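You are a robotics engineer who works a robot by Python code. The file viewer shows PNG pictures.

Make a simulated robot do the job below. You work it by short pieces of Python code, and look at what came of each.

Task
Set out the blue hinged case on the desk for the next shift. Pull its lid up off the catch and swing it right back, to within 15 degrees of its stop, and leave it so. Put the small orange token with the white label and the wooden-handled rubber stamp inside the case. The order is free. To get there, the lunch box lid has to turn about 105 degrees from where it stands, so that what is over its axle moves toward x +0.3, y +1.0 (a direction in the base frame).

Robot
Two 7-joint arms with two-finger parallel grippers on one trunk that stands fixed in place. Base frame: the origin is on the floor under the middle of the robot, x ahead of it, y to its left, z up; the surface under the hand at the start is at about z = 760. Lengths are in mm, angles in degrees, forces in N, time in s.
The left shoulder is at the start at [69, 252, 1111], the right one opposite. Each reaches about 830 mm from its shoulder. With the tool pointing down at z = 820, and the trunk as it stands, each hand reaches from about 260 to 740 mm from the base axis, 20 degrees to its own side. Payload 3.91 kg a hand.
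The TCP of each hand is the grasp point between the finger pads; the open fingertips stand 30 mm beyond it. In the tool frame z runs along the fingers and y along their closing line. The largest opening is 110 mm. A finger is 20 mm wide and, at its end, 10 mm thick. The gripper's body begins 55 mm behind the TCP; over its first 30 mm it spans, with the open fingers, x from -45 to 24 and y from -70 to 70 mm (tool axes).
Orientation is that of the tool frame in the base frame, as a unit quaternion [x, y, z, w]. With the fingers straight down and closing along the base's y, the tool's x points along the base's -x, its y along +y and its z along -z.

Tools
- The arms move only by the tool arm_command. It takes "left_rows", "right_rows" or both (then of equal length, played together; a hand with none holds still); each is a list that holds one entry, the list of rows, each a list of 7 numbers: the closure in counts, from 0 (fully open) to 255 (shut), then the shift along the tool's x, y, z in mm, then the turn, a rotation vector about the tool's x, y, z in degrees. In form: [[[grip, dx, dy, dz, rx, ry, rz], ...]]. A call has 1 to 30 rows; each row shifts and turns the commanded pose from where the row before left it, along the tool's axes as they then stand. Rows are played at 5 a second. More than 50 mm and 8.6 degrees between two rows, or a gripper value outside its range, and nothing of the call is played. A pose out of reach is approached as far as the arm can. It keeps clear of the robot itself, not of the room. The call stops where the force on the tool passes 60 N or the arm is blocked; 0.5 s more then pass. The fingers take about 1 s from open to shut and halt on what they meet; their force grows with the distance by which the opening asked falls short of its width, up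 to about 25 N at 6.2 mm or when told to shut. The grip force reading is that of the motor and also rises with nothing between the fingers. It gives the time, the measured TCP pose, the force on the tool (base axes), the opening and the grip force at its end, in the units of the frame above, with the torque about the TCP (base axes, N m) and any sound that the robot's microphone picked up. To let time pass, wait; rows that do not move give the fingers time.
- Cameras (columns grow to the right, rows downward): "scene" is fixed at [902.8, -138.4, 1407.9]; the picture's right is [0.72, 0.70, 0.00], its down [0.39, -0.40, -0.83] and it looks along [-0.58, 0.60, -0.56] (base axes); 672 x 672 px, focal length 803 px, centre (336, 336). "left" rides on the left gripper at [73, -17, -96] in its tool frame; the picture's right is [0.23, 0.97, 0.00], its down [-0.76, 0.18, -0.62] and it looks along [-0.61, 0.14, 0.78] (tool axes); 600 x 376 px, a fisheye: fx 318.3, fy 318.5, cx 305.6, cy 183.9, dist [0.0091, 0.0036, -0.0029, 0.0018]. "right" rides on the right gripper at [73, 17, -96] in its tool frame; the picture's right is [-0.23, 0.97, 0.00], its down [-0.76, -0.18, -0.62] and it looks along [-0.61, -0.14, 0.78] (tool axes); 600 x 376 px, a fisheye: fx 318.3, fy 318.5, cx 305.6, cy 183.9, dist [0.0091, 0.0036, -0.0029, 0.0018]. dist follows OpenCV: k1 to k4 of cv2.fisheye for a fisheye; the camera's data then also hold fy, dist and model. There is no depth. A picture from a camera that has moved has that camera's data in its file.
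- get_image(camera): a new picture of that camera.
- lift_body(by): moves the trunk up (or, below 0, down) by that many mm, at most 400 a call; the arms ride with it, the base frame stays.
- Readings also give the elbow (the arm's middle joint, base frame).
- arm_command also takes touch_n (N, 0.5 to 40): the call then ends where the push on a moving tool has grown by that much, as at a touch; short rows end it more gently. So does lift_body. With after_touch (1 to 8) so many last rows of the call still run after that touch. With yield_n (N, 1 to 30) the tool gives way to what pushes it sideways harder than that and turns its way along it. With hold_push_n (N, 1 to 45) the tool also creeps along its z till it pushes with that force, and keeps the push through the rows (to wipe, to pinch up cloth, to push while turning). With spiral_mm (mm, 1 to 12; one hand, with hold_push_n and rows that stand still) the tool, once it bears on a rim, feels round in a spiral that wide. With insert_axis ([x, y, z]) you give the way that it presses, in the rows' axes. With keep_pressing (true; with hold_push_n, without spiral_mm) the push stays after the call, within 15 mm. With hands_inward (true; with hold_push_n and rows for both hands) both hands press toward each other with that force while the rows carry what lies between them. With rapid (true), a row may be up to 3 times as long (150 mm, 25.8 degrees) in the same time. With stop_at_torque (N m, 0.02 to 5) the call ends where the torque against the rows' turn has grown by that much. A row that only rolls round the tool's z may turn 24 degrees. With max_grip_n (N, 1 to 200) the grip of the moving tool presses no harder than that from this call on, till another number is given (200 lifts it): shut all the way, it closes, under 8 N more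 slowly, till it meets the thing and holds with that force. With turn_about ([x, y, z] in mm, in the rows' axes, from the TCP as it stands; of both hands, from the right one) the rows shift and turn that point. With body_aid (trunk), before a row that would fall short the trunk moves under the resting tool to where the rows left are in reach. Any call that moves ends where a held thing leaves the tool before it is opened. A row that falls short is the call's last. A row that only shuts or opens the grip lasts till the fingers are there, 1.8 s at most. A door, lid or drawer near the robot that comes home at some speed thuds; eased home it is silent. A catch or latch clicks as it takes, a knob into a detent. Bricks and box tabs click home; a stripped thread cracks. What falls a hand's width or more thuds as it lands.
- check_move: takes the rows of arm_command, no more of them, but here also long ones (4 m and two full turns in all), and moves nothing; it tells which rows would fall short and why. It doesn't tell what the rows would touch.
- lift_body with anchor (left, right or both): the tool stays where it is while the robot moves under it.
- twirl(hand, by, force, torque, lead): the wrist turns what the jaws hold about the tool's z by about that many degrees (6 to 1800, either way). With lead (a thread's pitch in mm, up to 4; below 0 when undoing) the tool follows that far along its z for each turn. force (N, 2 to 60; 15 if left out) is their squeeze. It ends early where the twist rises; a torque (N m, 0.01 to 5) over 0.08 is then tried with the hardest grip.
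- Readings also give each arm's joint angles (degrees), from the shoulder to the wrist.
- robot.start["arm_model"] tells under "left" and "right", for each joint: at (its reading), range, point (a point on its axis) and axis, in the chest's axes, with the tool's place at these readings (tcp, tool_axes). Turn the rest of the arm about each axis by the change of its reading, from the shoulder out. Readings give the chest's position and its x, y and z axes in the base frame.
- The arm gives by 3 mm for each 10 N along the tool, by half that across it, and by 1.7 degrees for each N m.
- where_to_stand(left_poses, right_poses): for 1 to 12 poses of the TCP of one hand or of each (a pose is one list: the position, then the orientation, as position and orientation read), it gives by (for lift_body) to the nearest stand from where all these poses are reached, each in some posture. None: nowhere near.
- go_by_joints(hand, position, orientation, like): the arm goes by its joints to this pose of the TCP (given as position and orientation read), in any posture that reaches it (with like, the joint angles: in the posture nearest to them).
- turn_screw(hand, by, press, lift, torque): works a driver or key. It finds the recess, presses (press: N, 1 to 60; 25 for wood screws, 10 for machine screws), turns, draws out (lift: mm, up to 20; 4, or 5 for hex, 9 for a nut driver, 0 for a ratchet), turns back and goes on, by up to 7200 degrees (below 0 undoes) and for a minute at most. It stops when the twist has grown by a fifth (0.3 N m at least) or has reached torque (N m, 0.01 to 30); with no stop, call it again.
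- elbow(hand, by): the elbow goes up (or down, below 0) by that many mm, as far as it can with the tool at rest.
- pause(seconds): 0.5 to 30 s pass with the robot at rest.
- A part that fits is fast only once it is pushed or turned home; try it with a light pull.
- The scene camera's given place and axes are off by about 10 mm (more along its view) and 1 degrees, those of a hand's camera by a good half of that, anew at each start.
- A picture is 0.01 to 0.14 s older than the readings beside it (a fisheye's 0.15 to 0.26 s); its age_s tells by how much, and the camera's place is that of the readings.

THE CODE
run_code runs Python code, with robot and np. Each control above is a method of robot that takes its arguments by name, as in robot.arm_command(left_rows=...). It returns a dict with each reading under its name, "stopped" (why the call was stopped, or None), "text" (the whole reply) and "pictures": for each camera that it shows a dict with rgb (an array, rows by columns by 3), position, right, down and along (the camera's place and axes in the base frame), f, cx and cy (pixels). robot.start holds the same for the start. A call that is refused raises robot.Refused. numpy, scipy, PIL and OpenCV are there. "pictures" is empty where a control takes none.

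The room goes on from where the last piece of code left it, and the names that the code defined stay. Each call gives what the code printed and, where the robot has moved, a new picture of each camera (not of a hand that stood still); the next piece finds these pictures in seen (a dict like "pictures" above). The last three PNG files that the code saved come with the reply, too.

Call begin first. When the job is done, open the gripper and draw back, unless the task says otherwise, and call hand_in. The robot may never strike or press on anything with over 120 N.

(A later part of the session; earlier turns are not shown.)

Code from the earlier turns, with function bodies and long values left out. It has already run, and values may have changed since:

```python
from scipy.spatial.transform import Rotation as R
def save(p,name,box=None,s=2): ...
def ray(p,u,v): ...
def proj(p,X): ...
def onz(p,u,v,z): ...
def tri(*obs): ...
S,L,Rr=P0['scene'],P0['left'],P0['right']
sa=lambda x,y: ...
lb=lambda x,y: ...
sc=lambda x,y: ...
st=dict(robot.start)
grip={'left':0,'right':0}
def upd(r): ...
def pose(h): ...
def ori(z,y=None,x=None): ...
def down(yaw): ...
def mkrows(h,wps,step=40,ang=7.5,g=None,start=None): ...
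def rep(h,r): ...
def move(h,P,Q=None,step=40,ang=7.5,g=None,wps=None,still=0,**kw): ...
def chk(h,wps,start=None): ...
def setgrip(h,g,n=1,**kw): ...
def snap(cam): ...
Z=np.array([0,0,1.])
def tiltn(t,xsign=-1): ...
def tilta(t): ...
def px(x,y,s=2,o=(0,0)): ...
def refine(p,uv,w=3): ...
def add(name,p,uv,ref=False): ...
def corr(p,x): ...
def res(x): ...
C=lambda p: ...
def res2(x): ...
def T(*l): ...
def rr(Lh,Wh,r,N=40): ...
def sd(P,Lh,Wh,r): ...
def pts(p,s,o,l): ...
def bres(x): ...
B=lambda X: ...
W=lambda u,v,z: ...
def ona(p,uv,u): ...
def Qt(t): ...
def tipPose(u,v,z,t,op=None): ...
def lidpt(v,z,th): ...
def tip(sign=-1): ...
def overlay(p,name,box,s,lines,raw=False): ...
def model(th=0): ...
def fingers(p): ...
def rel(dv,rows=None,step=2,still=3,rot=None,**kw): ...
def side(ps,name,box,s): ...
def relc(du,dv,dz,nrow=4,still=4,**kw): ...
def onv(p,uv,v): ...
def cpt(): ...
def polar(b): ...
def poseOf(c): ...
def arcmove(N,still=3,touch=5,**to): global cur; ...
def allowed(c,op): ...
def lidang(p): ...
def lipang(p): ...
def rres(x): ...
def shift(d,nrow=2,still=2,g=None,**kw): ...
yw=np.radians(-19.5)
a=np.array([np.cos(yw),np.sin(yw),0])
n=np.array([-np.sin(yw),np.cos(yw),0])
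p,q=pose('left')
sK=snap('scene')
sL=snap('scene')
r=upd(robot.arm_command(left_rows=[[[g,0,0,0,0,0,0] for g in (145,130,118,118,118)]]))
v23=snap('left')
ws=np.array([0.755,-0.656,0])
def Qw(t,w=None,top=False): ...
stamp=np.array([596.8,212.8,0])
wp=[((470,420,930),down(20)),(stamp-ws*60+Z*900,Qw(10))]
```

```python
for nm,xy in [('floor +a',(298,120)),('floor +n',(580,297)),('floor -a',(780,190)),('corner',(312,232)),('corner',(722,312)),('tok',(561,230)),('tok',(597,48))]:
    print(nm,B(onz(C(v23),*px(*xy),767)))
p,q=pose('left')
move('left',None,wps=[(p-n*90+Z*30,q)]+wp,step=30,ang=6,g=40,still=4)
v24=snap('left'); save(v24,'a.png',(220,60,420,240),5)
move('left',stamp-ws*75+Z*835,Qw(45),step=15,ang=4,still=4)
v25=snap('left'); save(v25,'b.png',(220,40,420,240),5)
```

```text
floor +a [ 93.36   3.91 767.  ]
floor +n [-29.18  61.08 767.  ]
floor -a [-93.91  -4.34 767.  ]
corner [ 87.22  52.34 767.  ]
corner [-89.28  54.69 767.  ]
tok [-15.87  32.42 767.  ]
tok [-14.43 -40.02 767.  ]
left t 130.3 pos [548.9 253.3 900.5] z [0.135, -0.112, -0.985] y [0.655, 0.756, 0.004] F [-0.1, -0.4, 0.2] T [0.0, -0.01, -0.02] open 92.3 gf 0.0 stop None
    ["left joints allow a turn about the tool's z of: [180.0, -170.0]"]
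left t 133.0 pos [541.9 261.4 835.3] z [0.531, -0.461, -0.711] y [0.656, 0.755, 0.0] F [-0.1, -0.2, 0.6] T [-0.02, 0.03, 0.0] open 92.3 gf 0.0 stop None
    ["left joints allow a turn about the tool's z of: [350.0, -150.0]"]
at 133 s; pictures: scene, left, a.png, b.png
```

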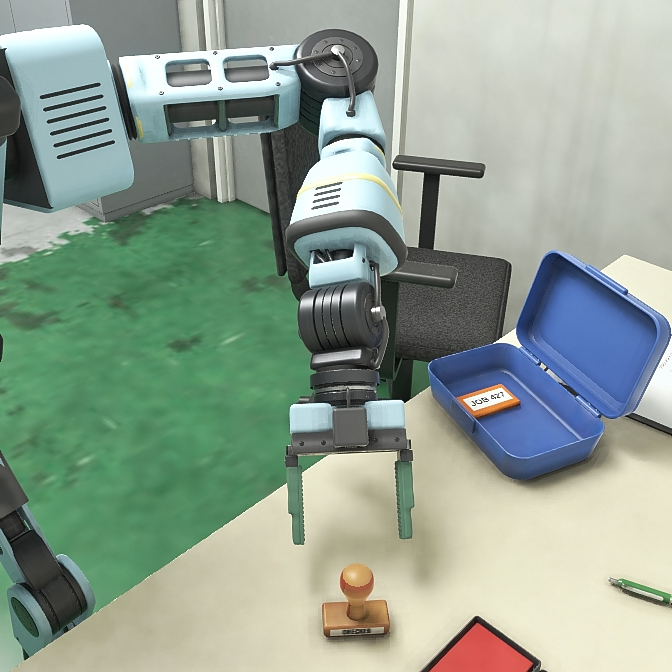

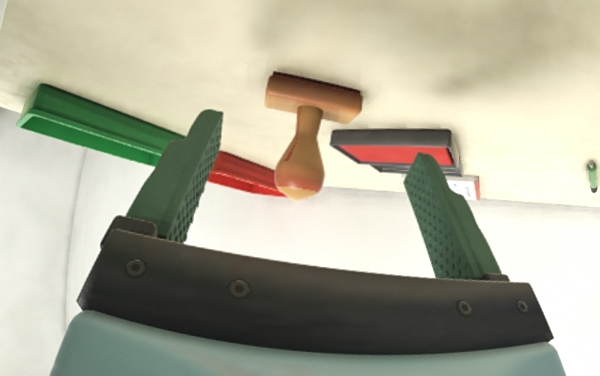

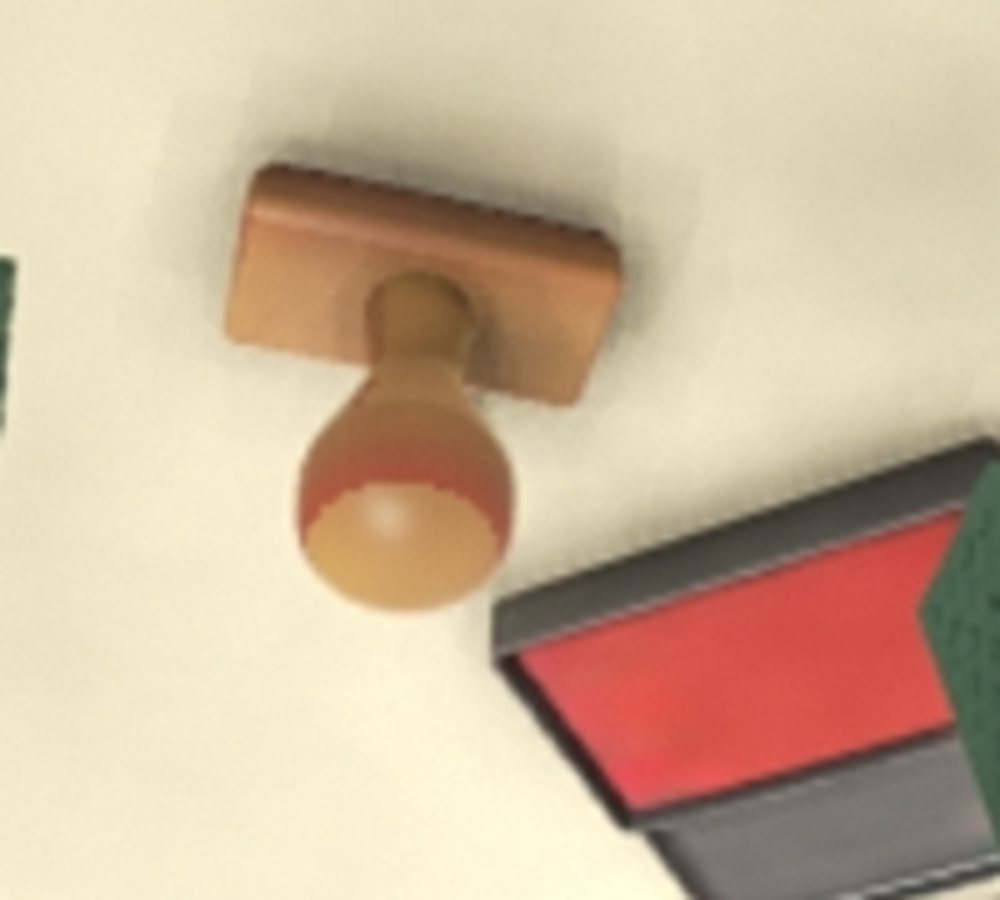

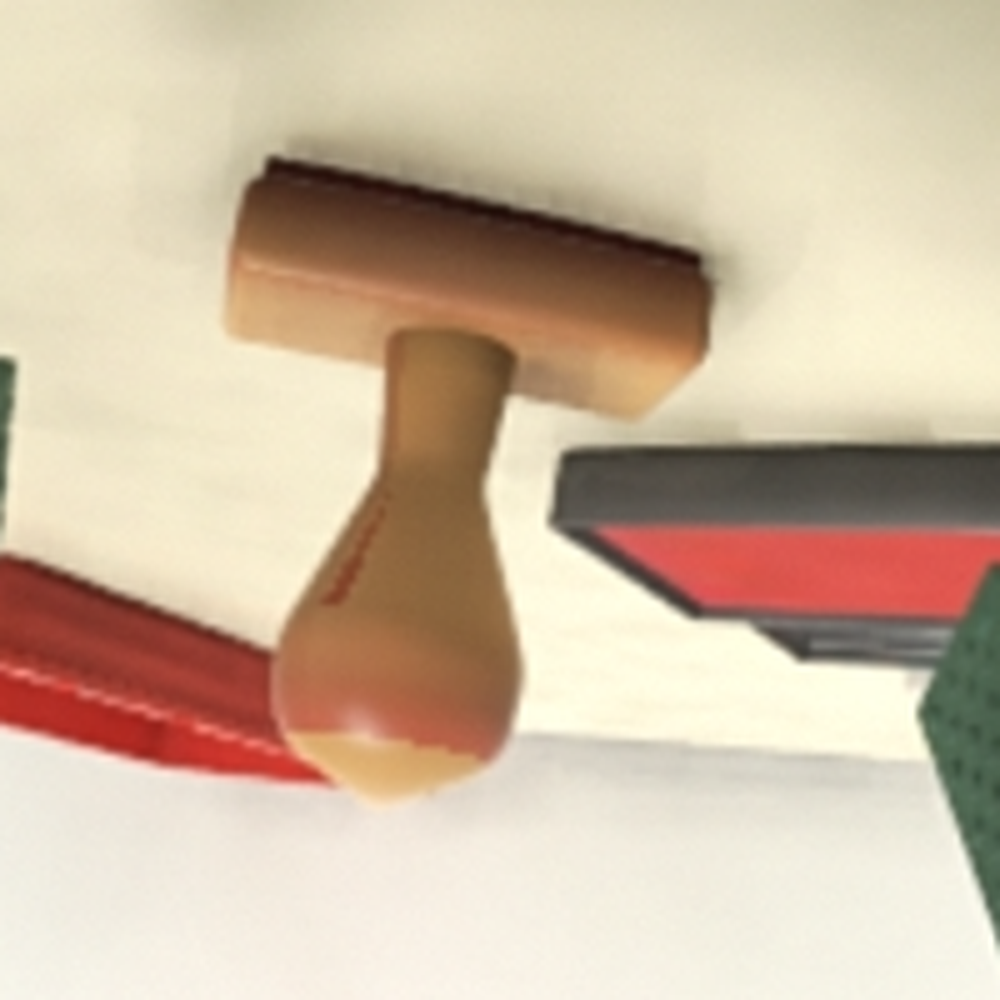

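```python
A=lambda x,y:(v24,px(x,y,5,(220,60))); Bb=lambda x,y:(v25,px(x,y,5,(220,40))); Sx=lambda x,y:(S,px(x,y,5,(260,430)))
cn=[T(A(250,213),Bb(234,258),Sx(633,853)),T(A(618,285),Bb(703,355),Sx(312,870))]
cn=[T(A(250,213),Bb(234,258),Sx(312,870)),T(A(618,285),Bb(703,355),Sx(633,853)),T(A(578,404),Bb(642,415),Sx(648,962)),T(A(226,335),Bb(226,330),Sx(322,982))]
for c in cn: print(c)
cs=np.array([c[0] for c in cn]); print(cs.mean(0),np.linalg.norm(cs[1]-cs[0]),np.linalg.norm(cs[2]-cs[1]),np.degrees(np.arctan2(*((cs[1]-cs[0]+cs[2]-cs[3])[[1,0]]))))
for xy in [(268,158),(698,256)]: print('rubber',onz(C(v25),*Bb(*xy)[1],760))
sc_=cs.mean(0)
o,d=ray(C(v25),*Bb(385,803)[1]); t=((sc_-o)@ws)/(d@ws); print('top',o+t*d)
o,d=ray(C(v25),*Bb(272,680)[1]); t=((sc_-o)@ws)/(d@ws); k1=o+t*d
o,d=ray(C(v25),*Bb(522,690)[1]); t=((sc_-o)@ws)/(d@ws); k2=o+t*d; print('knob',k1,k2,np.linalg.norm(k1-k2))
Qp=Qw(45); Ql=Qw(45,a,top=True)
mid=np.array([540,330,960.])
Qm=Qw(45,np.array([0.9,-0.436,0]))
for sg in (-1,1):
    wpl=[(sc_*[1,1,0]-ws*19+Z*791,Qp),(sc_*[1,1,0]-ws*19+Z*900,Qp),(mid,Qm)]+[(mid,Qm*R.from_rotvec([0,0,sg*np.radians(k)])) for k in(60,120,180)]+[(W(45,-4,900),Ql),(W(45,-4,799),Ql)]
    chk('left',wpl)
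```

```text
(array([568.3, 197.5, 775.1]), [0.8, 0.9, 0.5])
(array([608. , 243.3, 774.5]), [1.4, 0.8, 0.8])
(array([626.8, 226.7, 775.4]), [0.8, 0.6, 0.4])
(array([587.1, 181.1, 775.5]), [0.9, 0.9, 0.3])
[597.55 212.15 775.12] 60.61427224672424 25.096015620014246 49.018860742173814
rubber [569.31 199.4  760.  ]
rubber [607.73 241.89 760.  ]
top [598.45 213.19 836.46]
knob [587.61 200.71 823.67] [608.36 224.59 819.25] 31.94578176809581
left hand would fall short: row 11, 12, 13 (row 11: joint 1, 7 at its end (1 is at the shoulder); short by 2.0 mm and 8.0 degrees; another posture of the arm reaches the last pose; with body_aid the robot looks for a place from which the rows are in reach)
every row is in reach
at 133 s; pictures: scene
```

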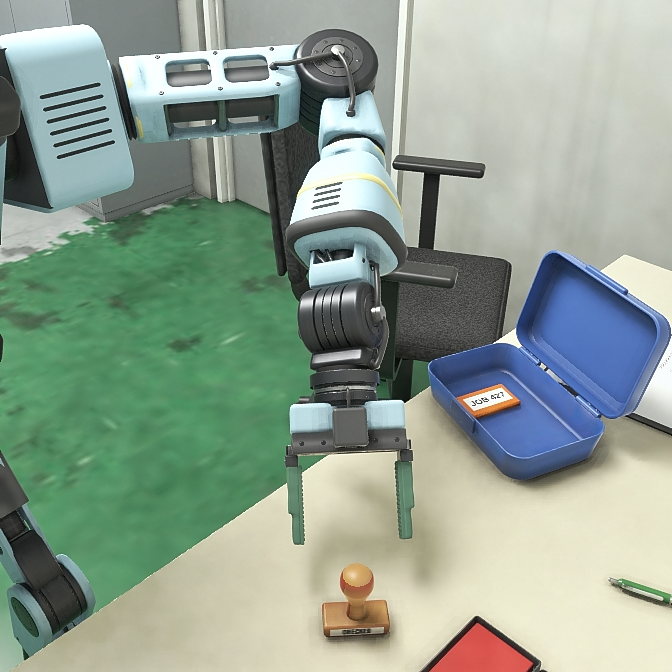

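```python
sc0=np.array([597.6,212.3,0])
move('left',sc0-ws*30+Z*804,Qp,step=8,g=58,still=3,touch_n=4)
v26=snap('left')
def stampLines():
    l=np.array([-ws[1],ws[0],0]); return [('red',[sc0+l*i*30.5+ws*j*12.7+Z*775.3 for i,j in [(-1,-1),(1,-1),(1,1),(-1,1),(-1,-1)]])]
overlay(v26,'a.png',(180,40,460,260),4,stampLines()+fingers(v26))
move('left',sc0-ws*17.2+Z*791,Qp,step=2.5,still=3,touch_n=3)
v27=snap('left'); overlay(v27,'b.png',(180,40,460,260),4,stampLines()+fingers(v27))
sM=snap('scene'); save(sM,'c.png',(260,470,460,672),5)
```

```text
left t 135.9 pos [573.8 230.9 802.9] z [0.535, -0.466, -0.704] y [0.656, 0.755, -0.001] F [0.4, 0.4, -0.4] T [0.0, 0.0, -0.02] open 85.0 gf 0.0 stop None
    ["left joints allow a turn about the tool's z of: [340.0, -140.0]"]
left t 138.3 pos [585.3 224.1 793.2] z [0.535, -0.466, -0.704] y [0.656, 0.755, -0.001] F [0.3, -0.2, 0.9] T [-0.02, 0.01, 0.04] open 85.0 gf 0.0 stop None
    ["left joints allow a turn about the tool's z of: [330.0, -140.0]"]
at 138 s; pictures: scene, left, a.png, b.png, c.png
```

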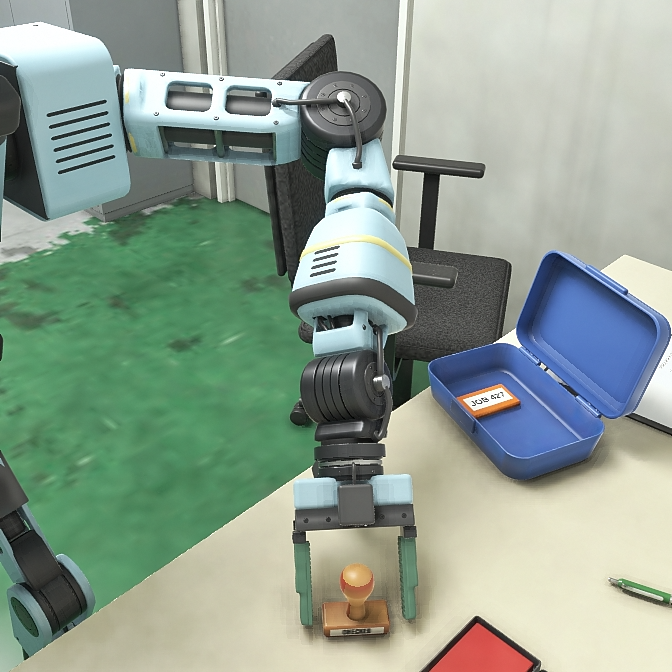

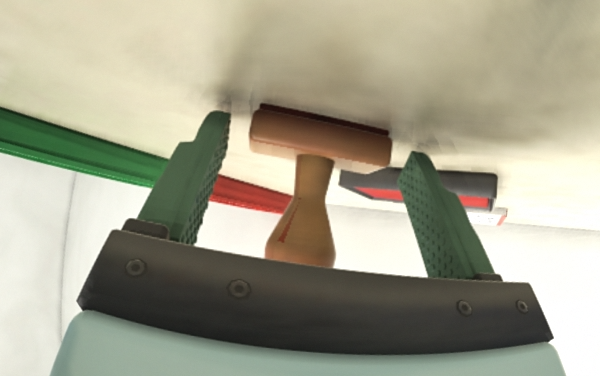

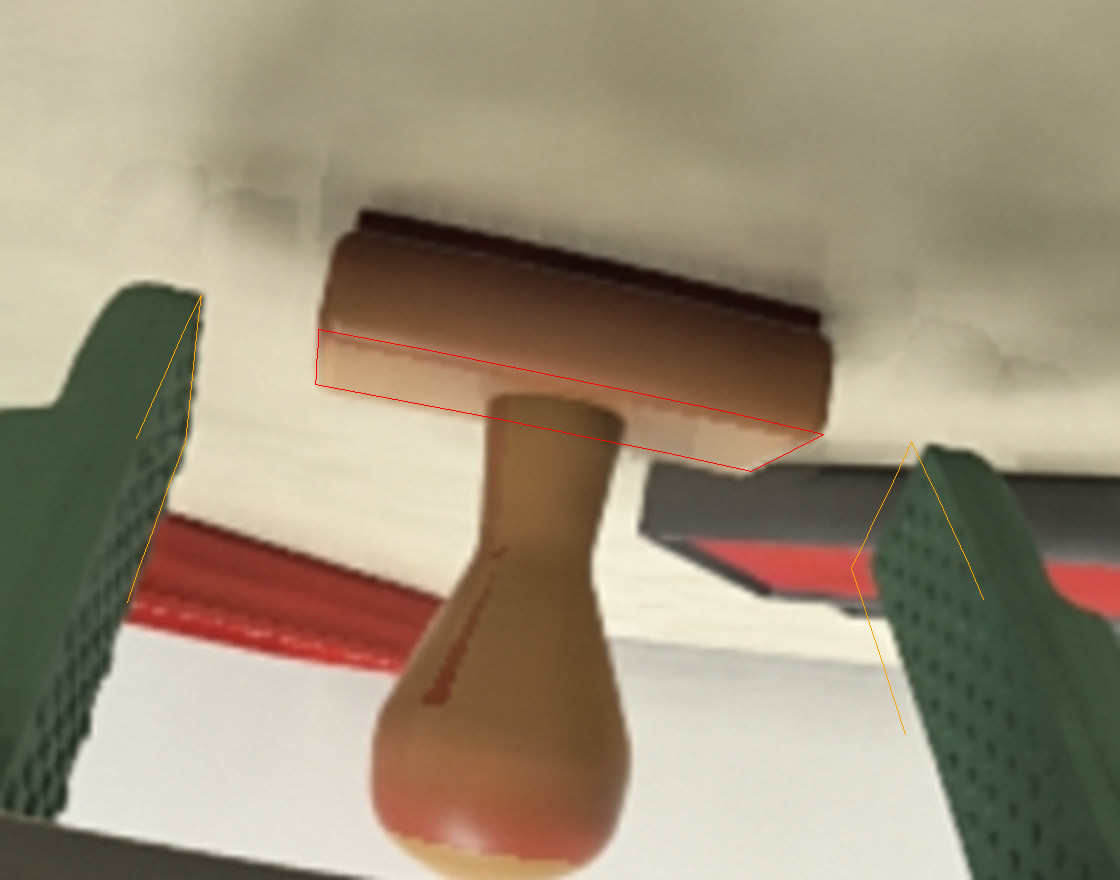

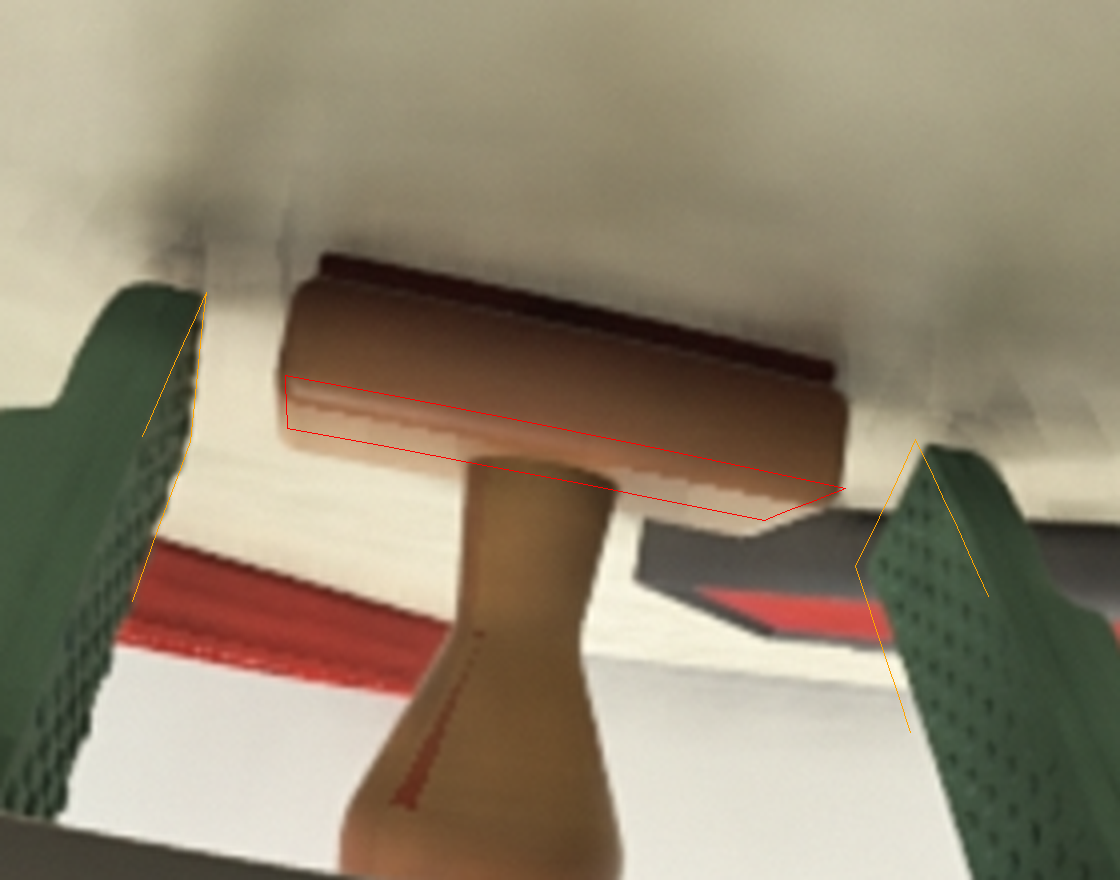

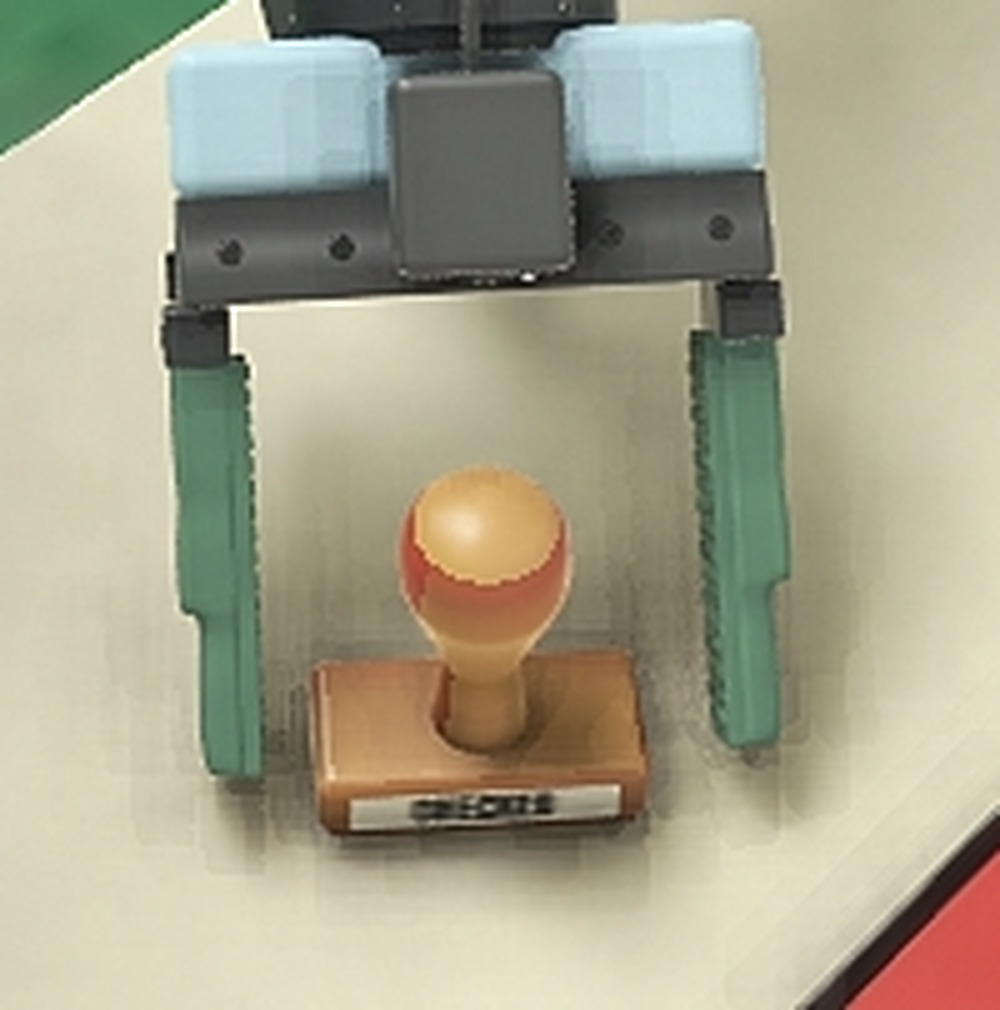

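```python
l_=np.array([-ws[1],ws[0],0])
shift(-l_*1.3-Z*0.5+ws*0.5,touch_n=3)
r=upd(robot.arm_command(left_rows=[[[g,0,0,0,0,0,0] for g in (75,90,100,110,125,255,255)]],max_grip_n=22)); grip['left']=255; rep('left',r)
v28=snap('left')
shift((0,0,40),nrow=8)
v29=snap('left'); side([v28,v29],'a.png',(200,70,450,280),3)
```

```text
left t 139.3 pos [584.6 223.5 791. ] z [0.535, -0.466, -0.704] y [0.656, 0.755, -0.001] F [-0.5, 0.0, -0.3] T [0.0, 0.01, 0.01] open 85.0 gf 0.1 stop None
    ["left joints allow a turn about the tool's z of: [330.0, -140.0]"]
left t 141.3 pos [584.6 223.6 791. ] z [0.535, -0.466, -0.704] y [0.656, 0.755, -0.001] F [-0.5, -1.0, 0.2] T [-0.02, 0.03, -0.01] open 61.1 gf 22.2 stop None
    ["left joints allow a turn about the tool's z of: [330.0, -140.0]"]
left t 143.4 pos [584.1 221.5 830.4] z [0.532, -0.466, -0.707] y [0.657, 0.753, -0.002] F [-0.4, -0.1, -0.7] T [0.03, -0.03, -0.03] open 61.1 gf 21.8 stop None
    ["left joints allow a turn about the tool's z of: [340.0, -150.0]"]
at 143 s; pictures: scene, left, a.png
```

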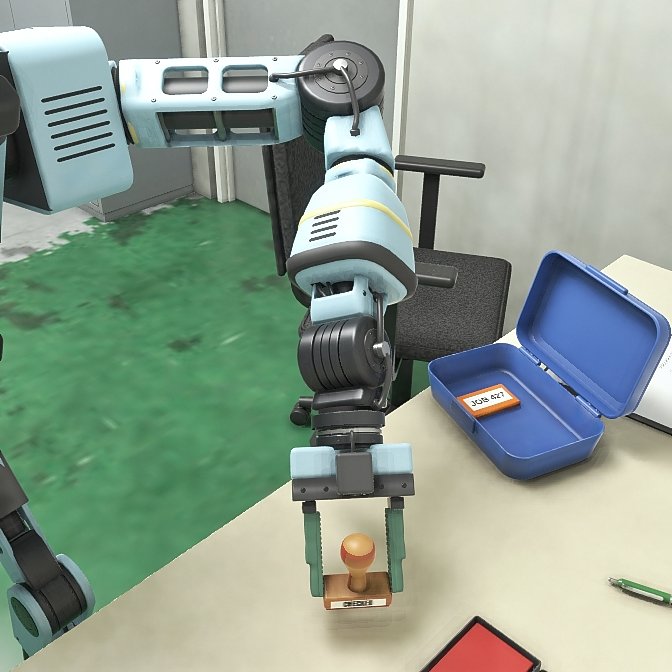

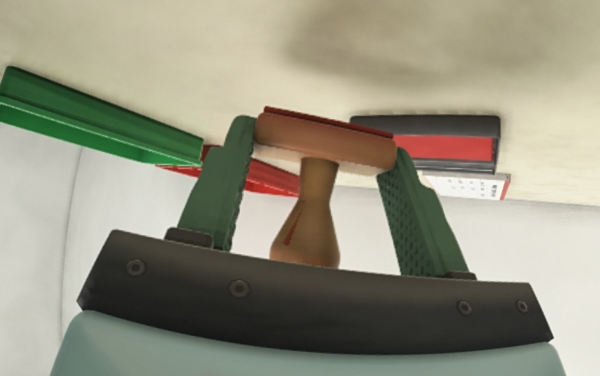

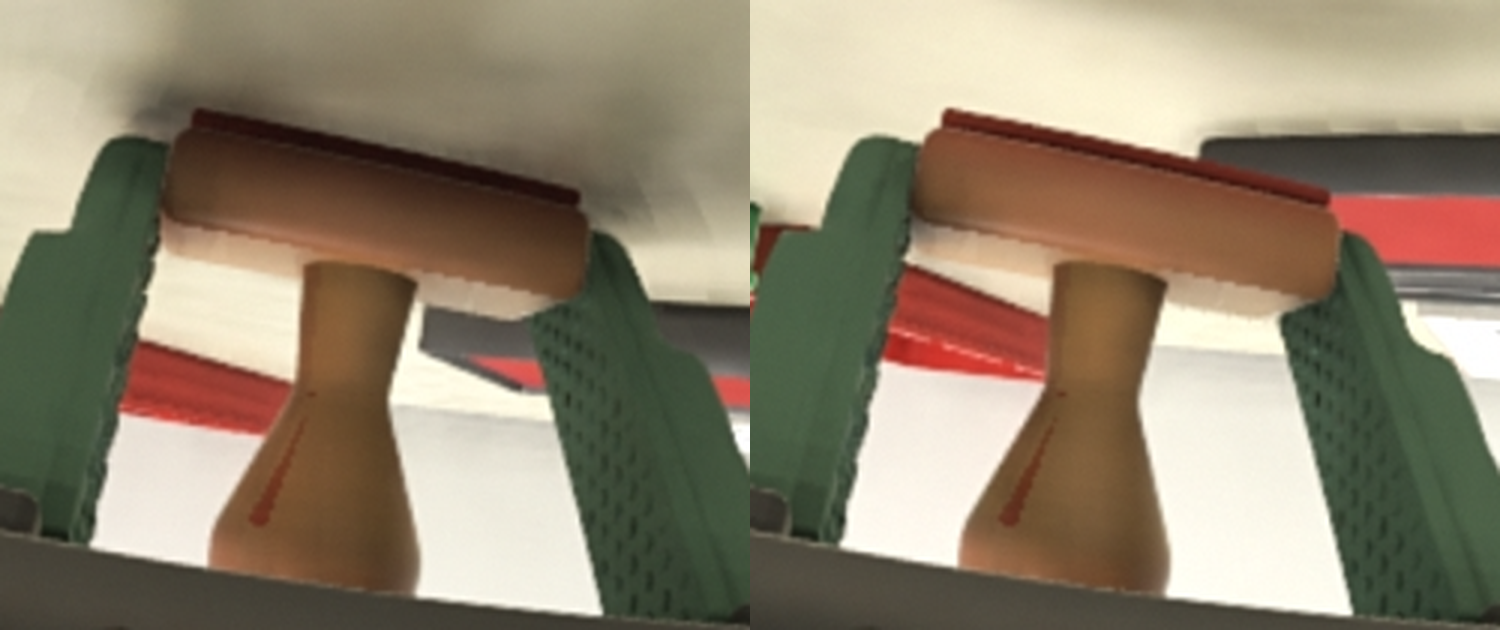

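```python
mid=np.array([565,300,865.])
Qm=Qw(43,np.array([0.88,-0.475,0]))
wpl=[(mid,Qm)]+[(mid,Qm*R.from_rotvec([0,0,np.radians(k)])) for k in(60,120,180)]
Ql=Qw(42,a,top=True)
chk('left',wpl+[(np.array([570,400,900.]),Ql),(W(50,-6,900),Ql),(W(50,-6,799),Ql)])
move('left',None,wps=wpl,step=15,ang=6,still=3)
print(st['left_joint angles'],st['left_elbow'])
v30=snap('left'); side([v29,v30],'a.png',(200,70,450,280),3)
```

```text
every row is in reach
left t 152.1 pos [566.  301.7 864.6] z [0.599, -0.325, -0.732] y [-0.477, -0.879, -0.0] F [-0.3, -0.1, 0.1] T [-0.02, 0.01, 0.01] open 61.1 gf 21.8 stop None
    ["left joints allow a turn about the tool's z of: [160.0, -320.0]"]
[-24.3, 137.4, 14.1, 110.7, -9.2, -9.8, -54.3] [286.0, 471.0, 1238.3]
at 152 s; pictures: scene, left, a.png
```

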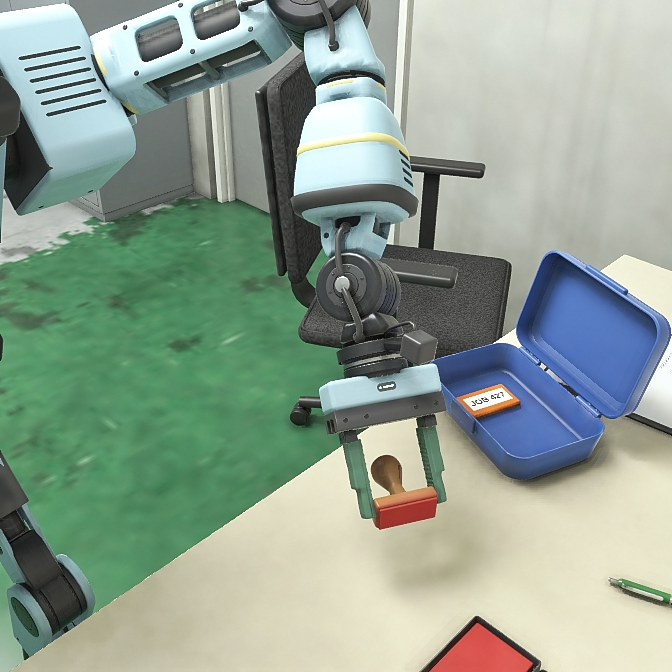

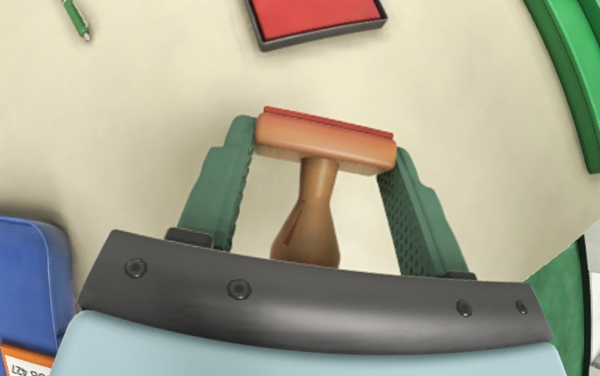

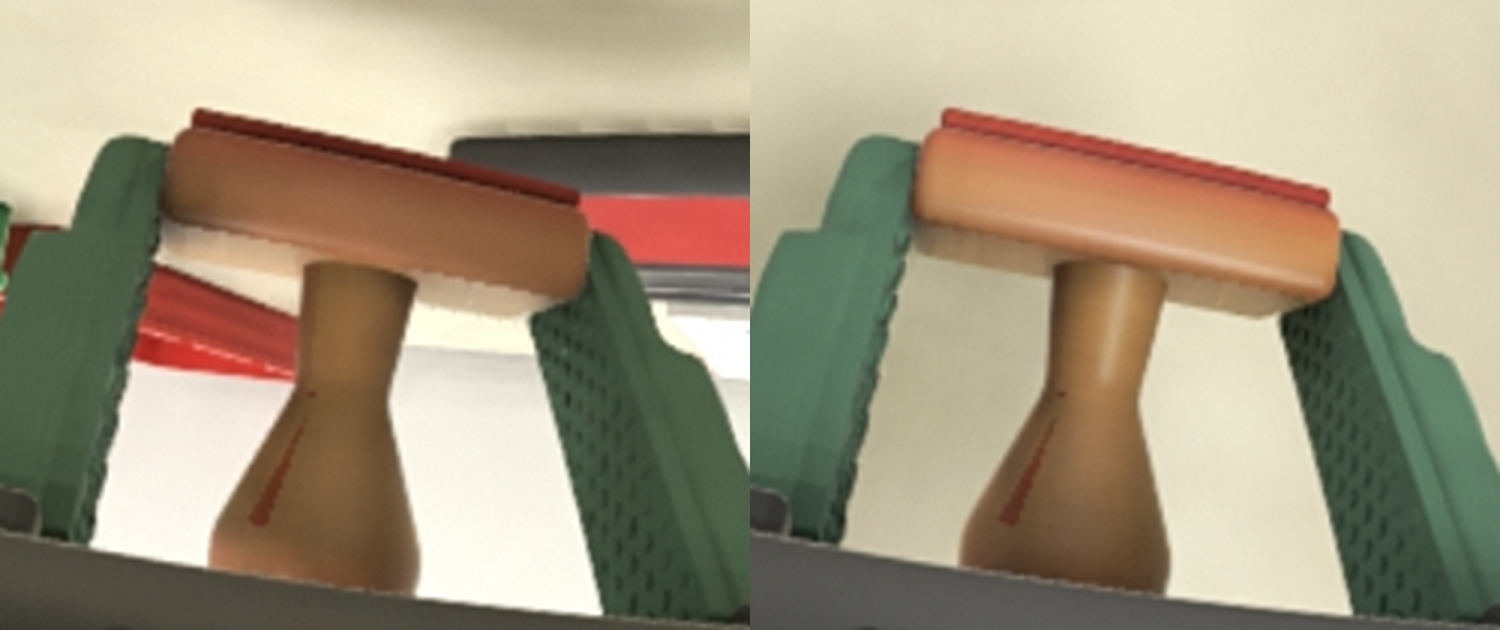

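```python
wpl=[(np.array([560,400,885.]),Ql),(W(46,-7,885),Ql)]
move('left',None,wps=wpl,step=15,ang=4,still=1)
move('left',W(46,-7,835),Ql,step=8,still=3,touch_n=3)
print(st['left_joint angles'],st['left_elbow'],B(pose('left')[0]))
v31=snap('left'); sN=snap('scene'); save(sN,'a.png',(400,200,672,500),4); save(v31,'b.png',None,2)
```

```text
left t 155.9 pos [566.8 547.9 885.6] z [0.632, -0.225, -0.742] y [-0.333, -0.943, 0.003] F [0.8, -0.1, -0.6] T [0.0, 0.0, -0.03] open 61.1 gf 21.7 stop None
    ["left joints allow a turn about the tool's z of: [140.0, -290.0]"]
left t 158.7 pos [569.  546.4 834. ] z [0.628, -0.219, -0.747] y [-0.331, -0.944, -0.002] F [-0.4, -0.6, -0.6] T [0.07, 0.03, -0.01] open 61.1 gf 22.3 stop None
    ["left joints allow a turn about the tool's z of: [130.0, -300.0]"]
[-30.9, 114.7, 16.8, 80.3, -9.1, 17.5, -71.1] [206.0, 552.0, 1163.8] [ 45.9  -7.4 834. ]
at 159 s; pictures: scene, left, a.png, b.png
```

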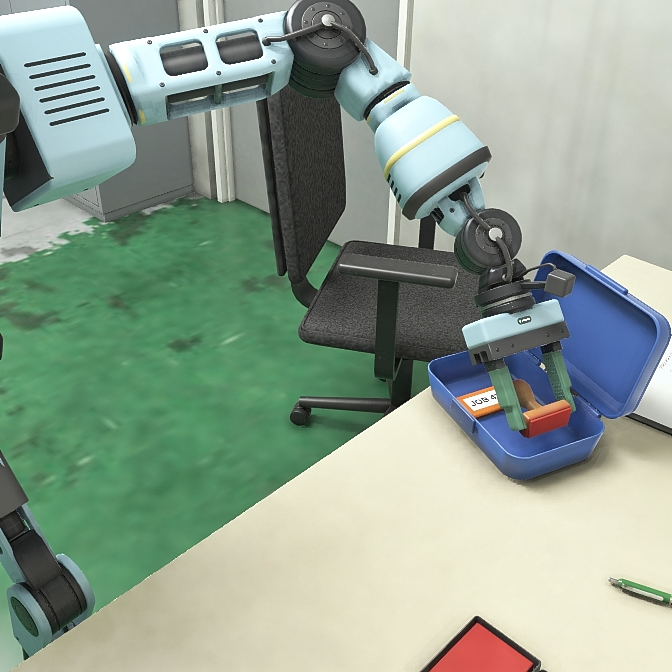

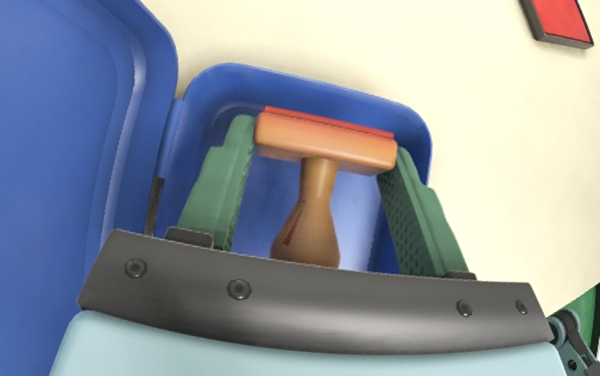

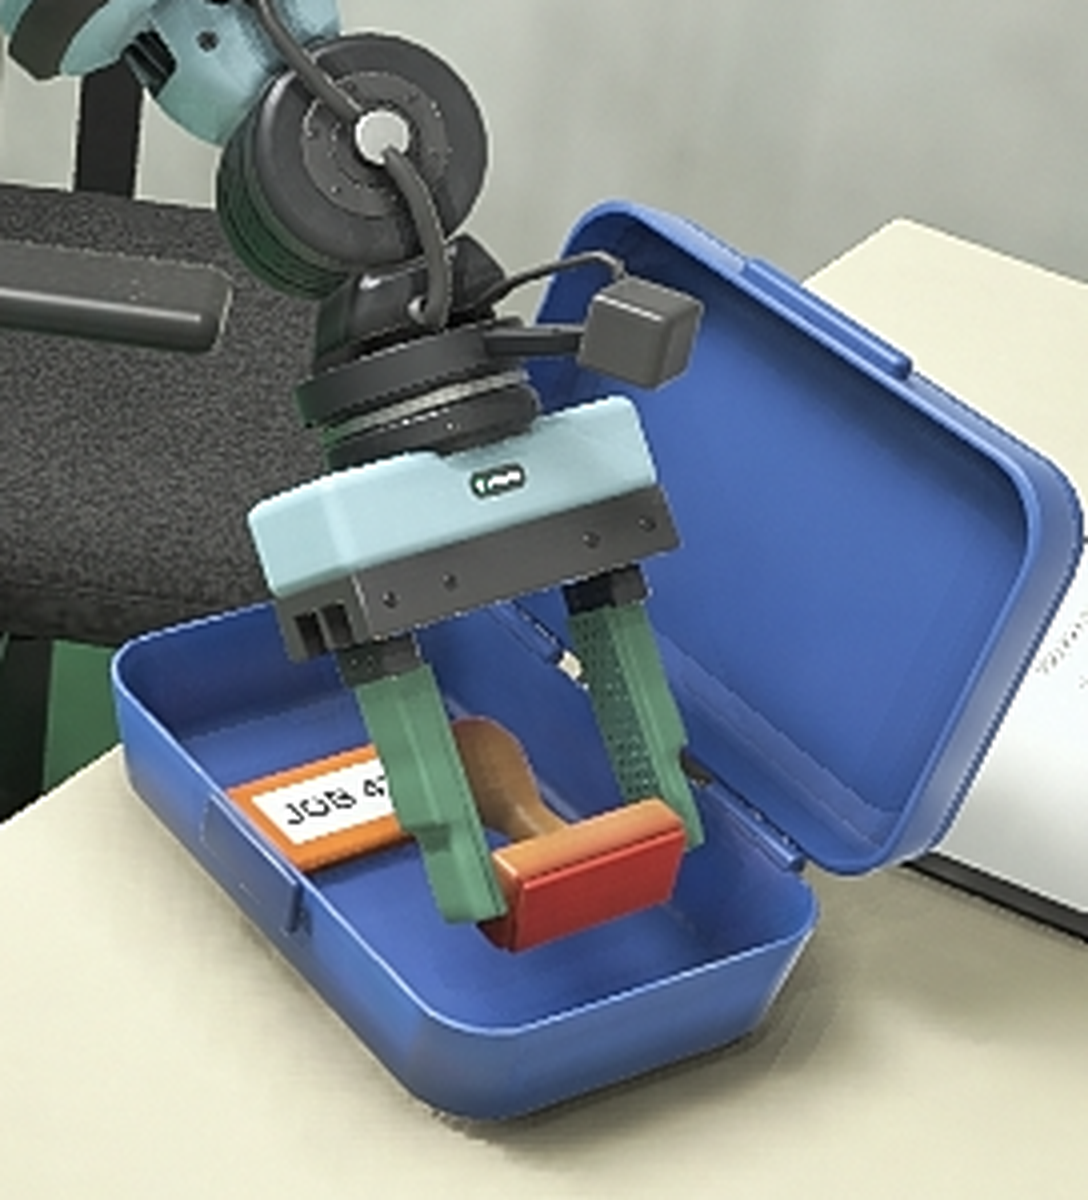

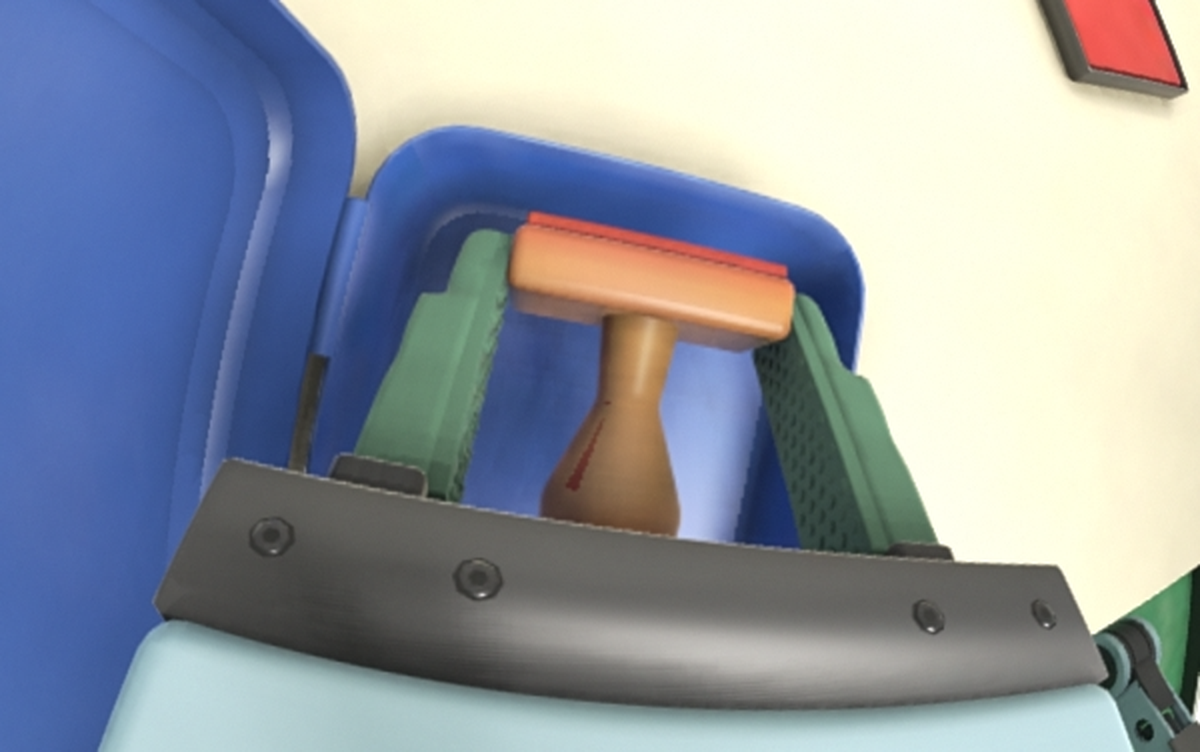

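```python
r=shift(-Z*24+n*2-a*1,nrow=8,still=0,touch_n=2.5)
if not r['stopped']: r=shift((0,0,-19),nrow=16,still=0,touch_n=2.5)
print(B(pose('left')[0]))
v32=snap('left'); sO=snap('scene'); save(sO,'a.png',(400,200,672,500),4); side([v31,v32],'b.png',(150,40,480,280),3)
```

```text
left t 160.8 pos [570.9 547.6 810. ] z [0.628, -0.219, -0.747] y [-0.331, -0.944, -0.002] F [0.1, -0.9, -0.8] T [-0.02, -0.02, 0.0] open 61.1 gf 21.8 stop None
    ["left joints allow a turn about the tool's z of: [130.0, -300.0]"]
left t 164.0 pos [571.1 546.4 797.1] z [0.63, -0.219, -0.745] y [-0.331, -0.944, -0.002] F [0.0, -0.5, 0.5] T [0.0, -0.04, -0.03] open 61.1 gf 22.3 stop stopped in row 14 (left hand): the force on the tool changed by as much as was asked; the commanded pose now lies on the row's line, as far along as the tool got
    ["left joints allow a turn about the tool's z of: [120.0, -300.0]", "stopped in row 14 (left hand): the force on the tool changed by as much as was asked; the commanded pose now lies on the row's line, as far along as the tool got"]
[ 47.88  -6.7  797.1 ]
at 164 s; pictures: scene, left, a.png, b.png
```

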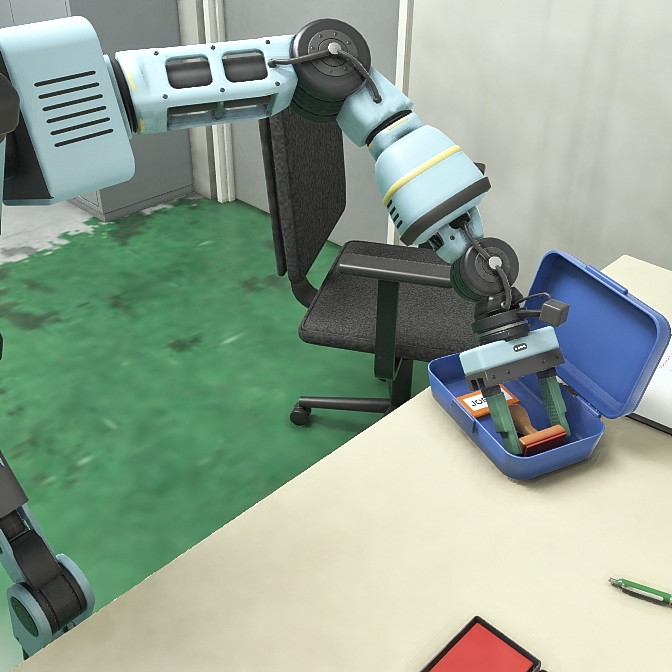

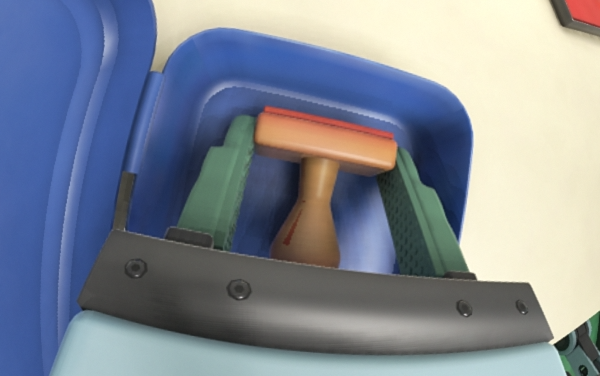

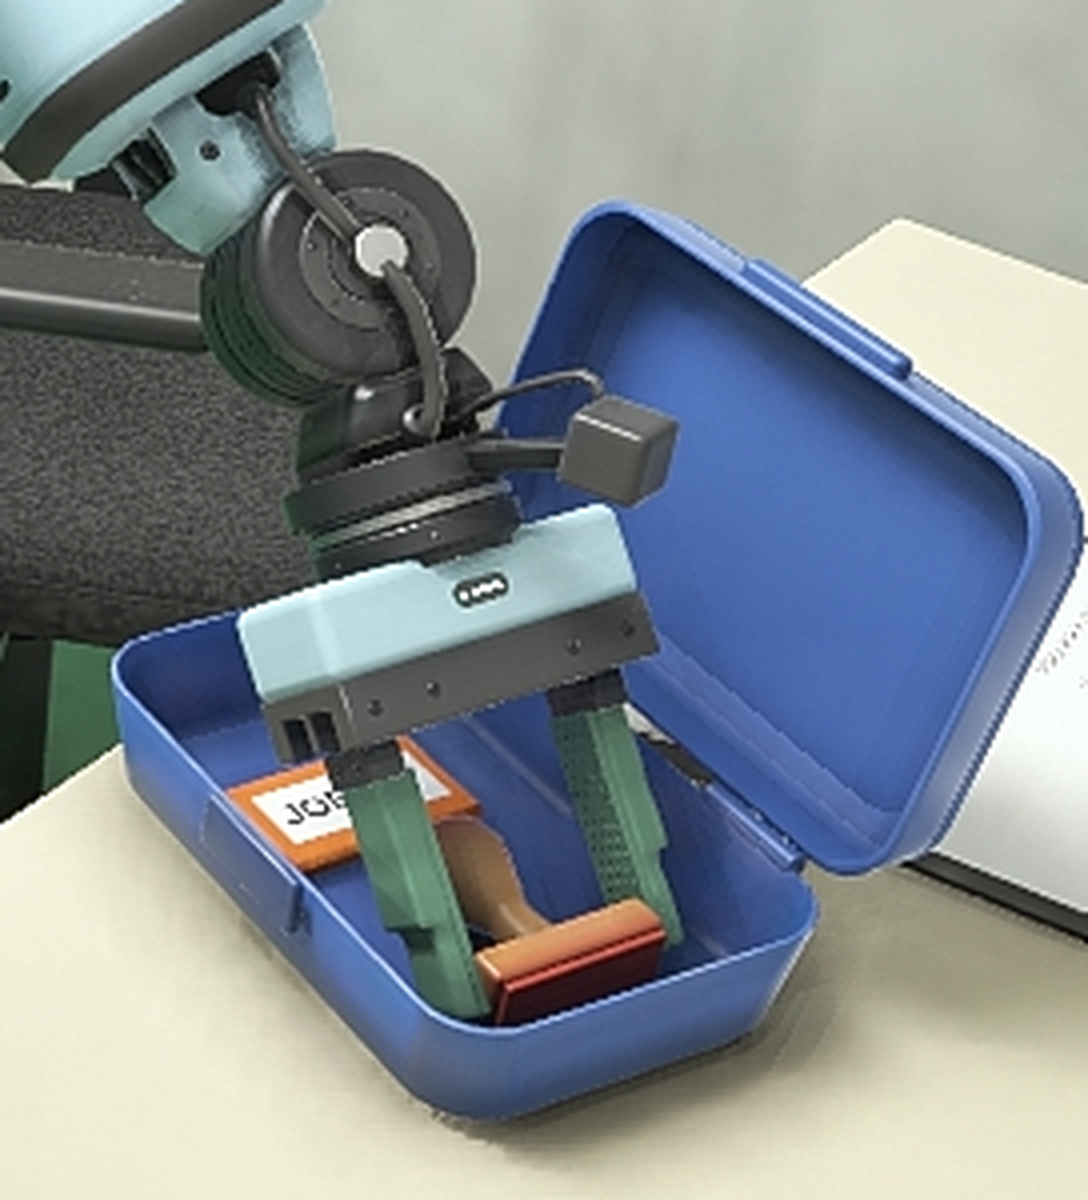

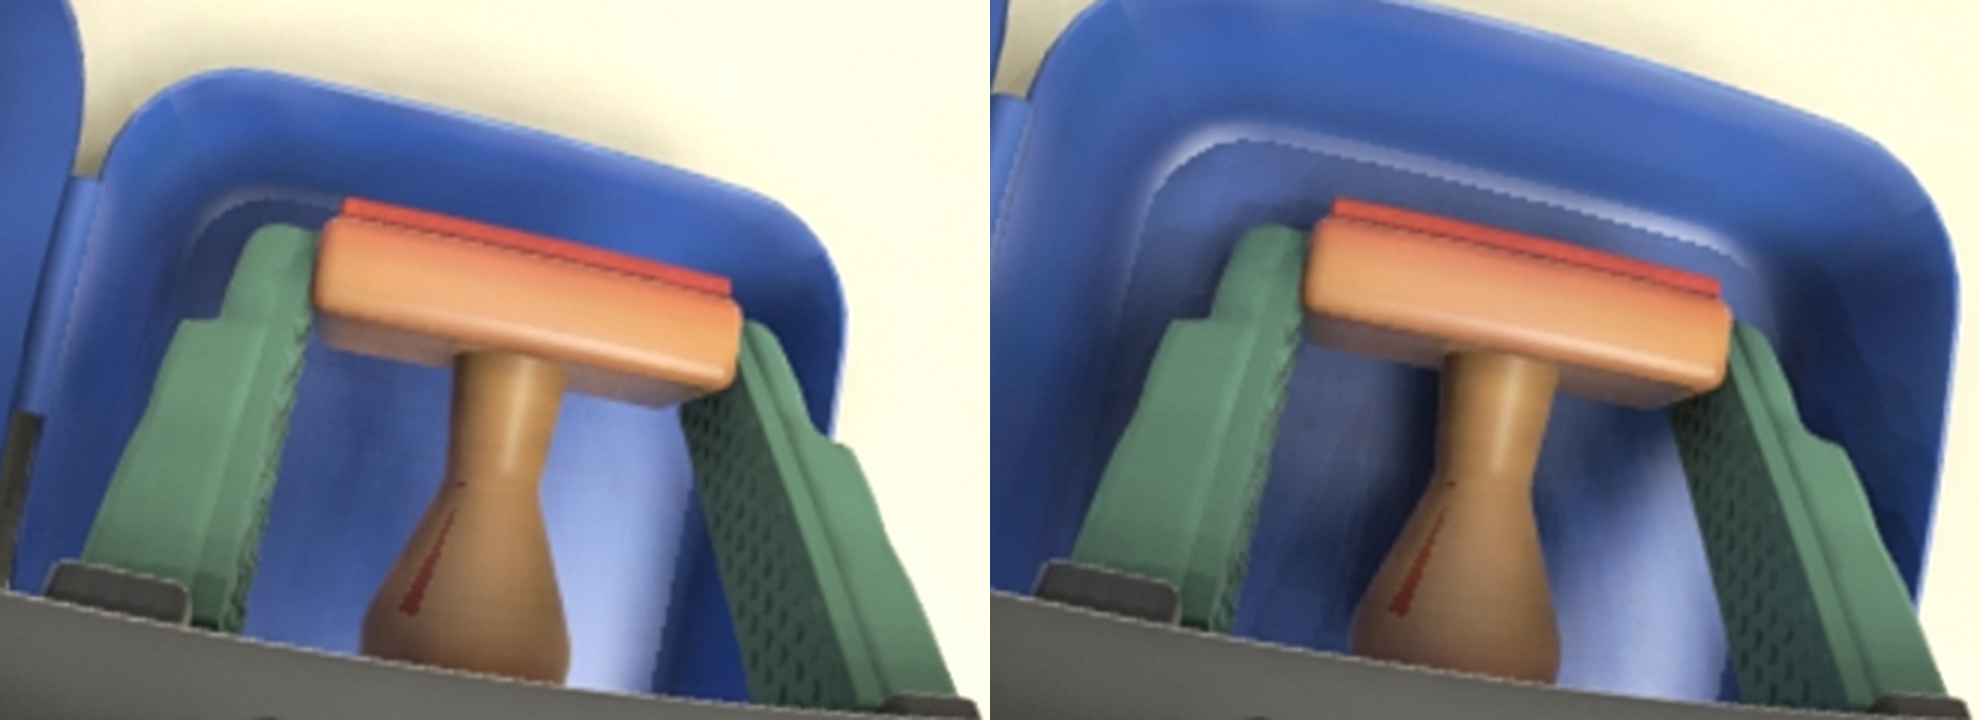

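```python
r=upd(robot.arm_command(left_rows=[[[g,0,0,0,0,0,0] for g in (110,100,90,90,90,90)]])); grip['left']=90; rep('left',r)
v33=snap('left')
shift((0,0,40),nrow=10,still=0,touch_n=3)
shift(Z*70-n*10,nrow=5,still=3)
v34=snap('left'); sP=snap('scene'); save(sP,'a.png',(400,200,672,500),4); side([v33,v34],'b.png',(150,0,480,280),3)
```

```text
left t 165.8 pos [570.7 547.2 797.1] z [0.63, -0.219, -0.745] y [-0.331, -0.944, -0.002] F [-0.9, 0.6, 0.1] T [-0.01, -0.01, -0.01] open 71.3 gf 0.0 stop None
    ["left joints allow a turn about the tool's z of: [120.0, -300.0]"]
left t 168.3 pos [569.7 547.2 837.7] z [0.63, -0.219, -0.745] y [-0.331, -0.944, -0.002] F [-0.5, 0.2, 0.4] T [-0.01, 0.01, 0.01] open 71.3 gf 0.1 stop None
    ["left joints allow a turn about the tool's z of: [130.0, -300.0]"]
left t 170.0 pos [568.3 539.1 907.5] z [0.63, -0.219, -0.745] y [-0.331, -0.944, -0.002] F [-0.7, -0.5, -0.3] T [-0.01, -0.01, -0.02] open 71.3 gf 0.1 stop None
    ["left joints allow a turn about the tool's z of: [140.0, -290.0]"]
at 170 s; pictures: scene, left, a.png, b.png
```

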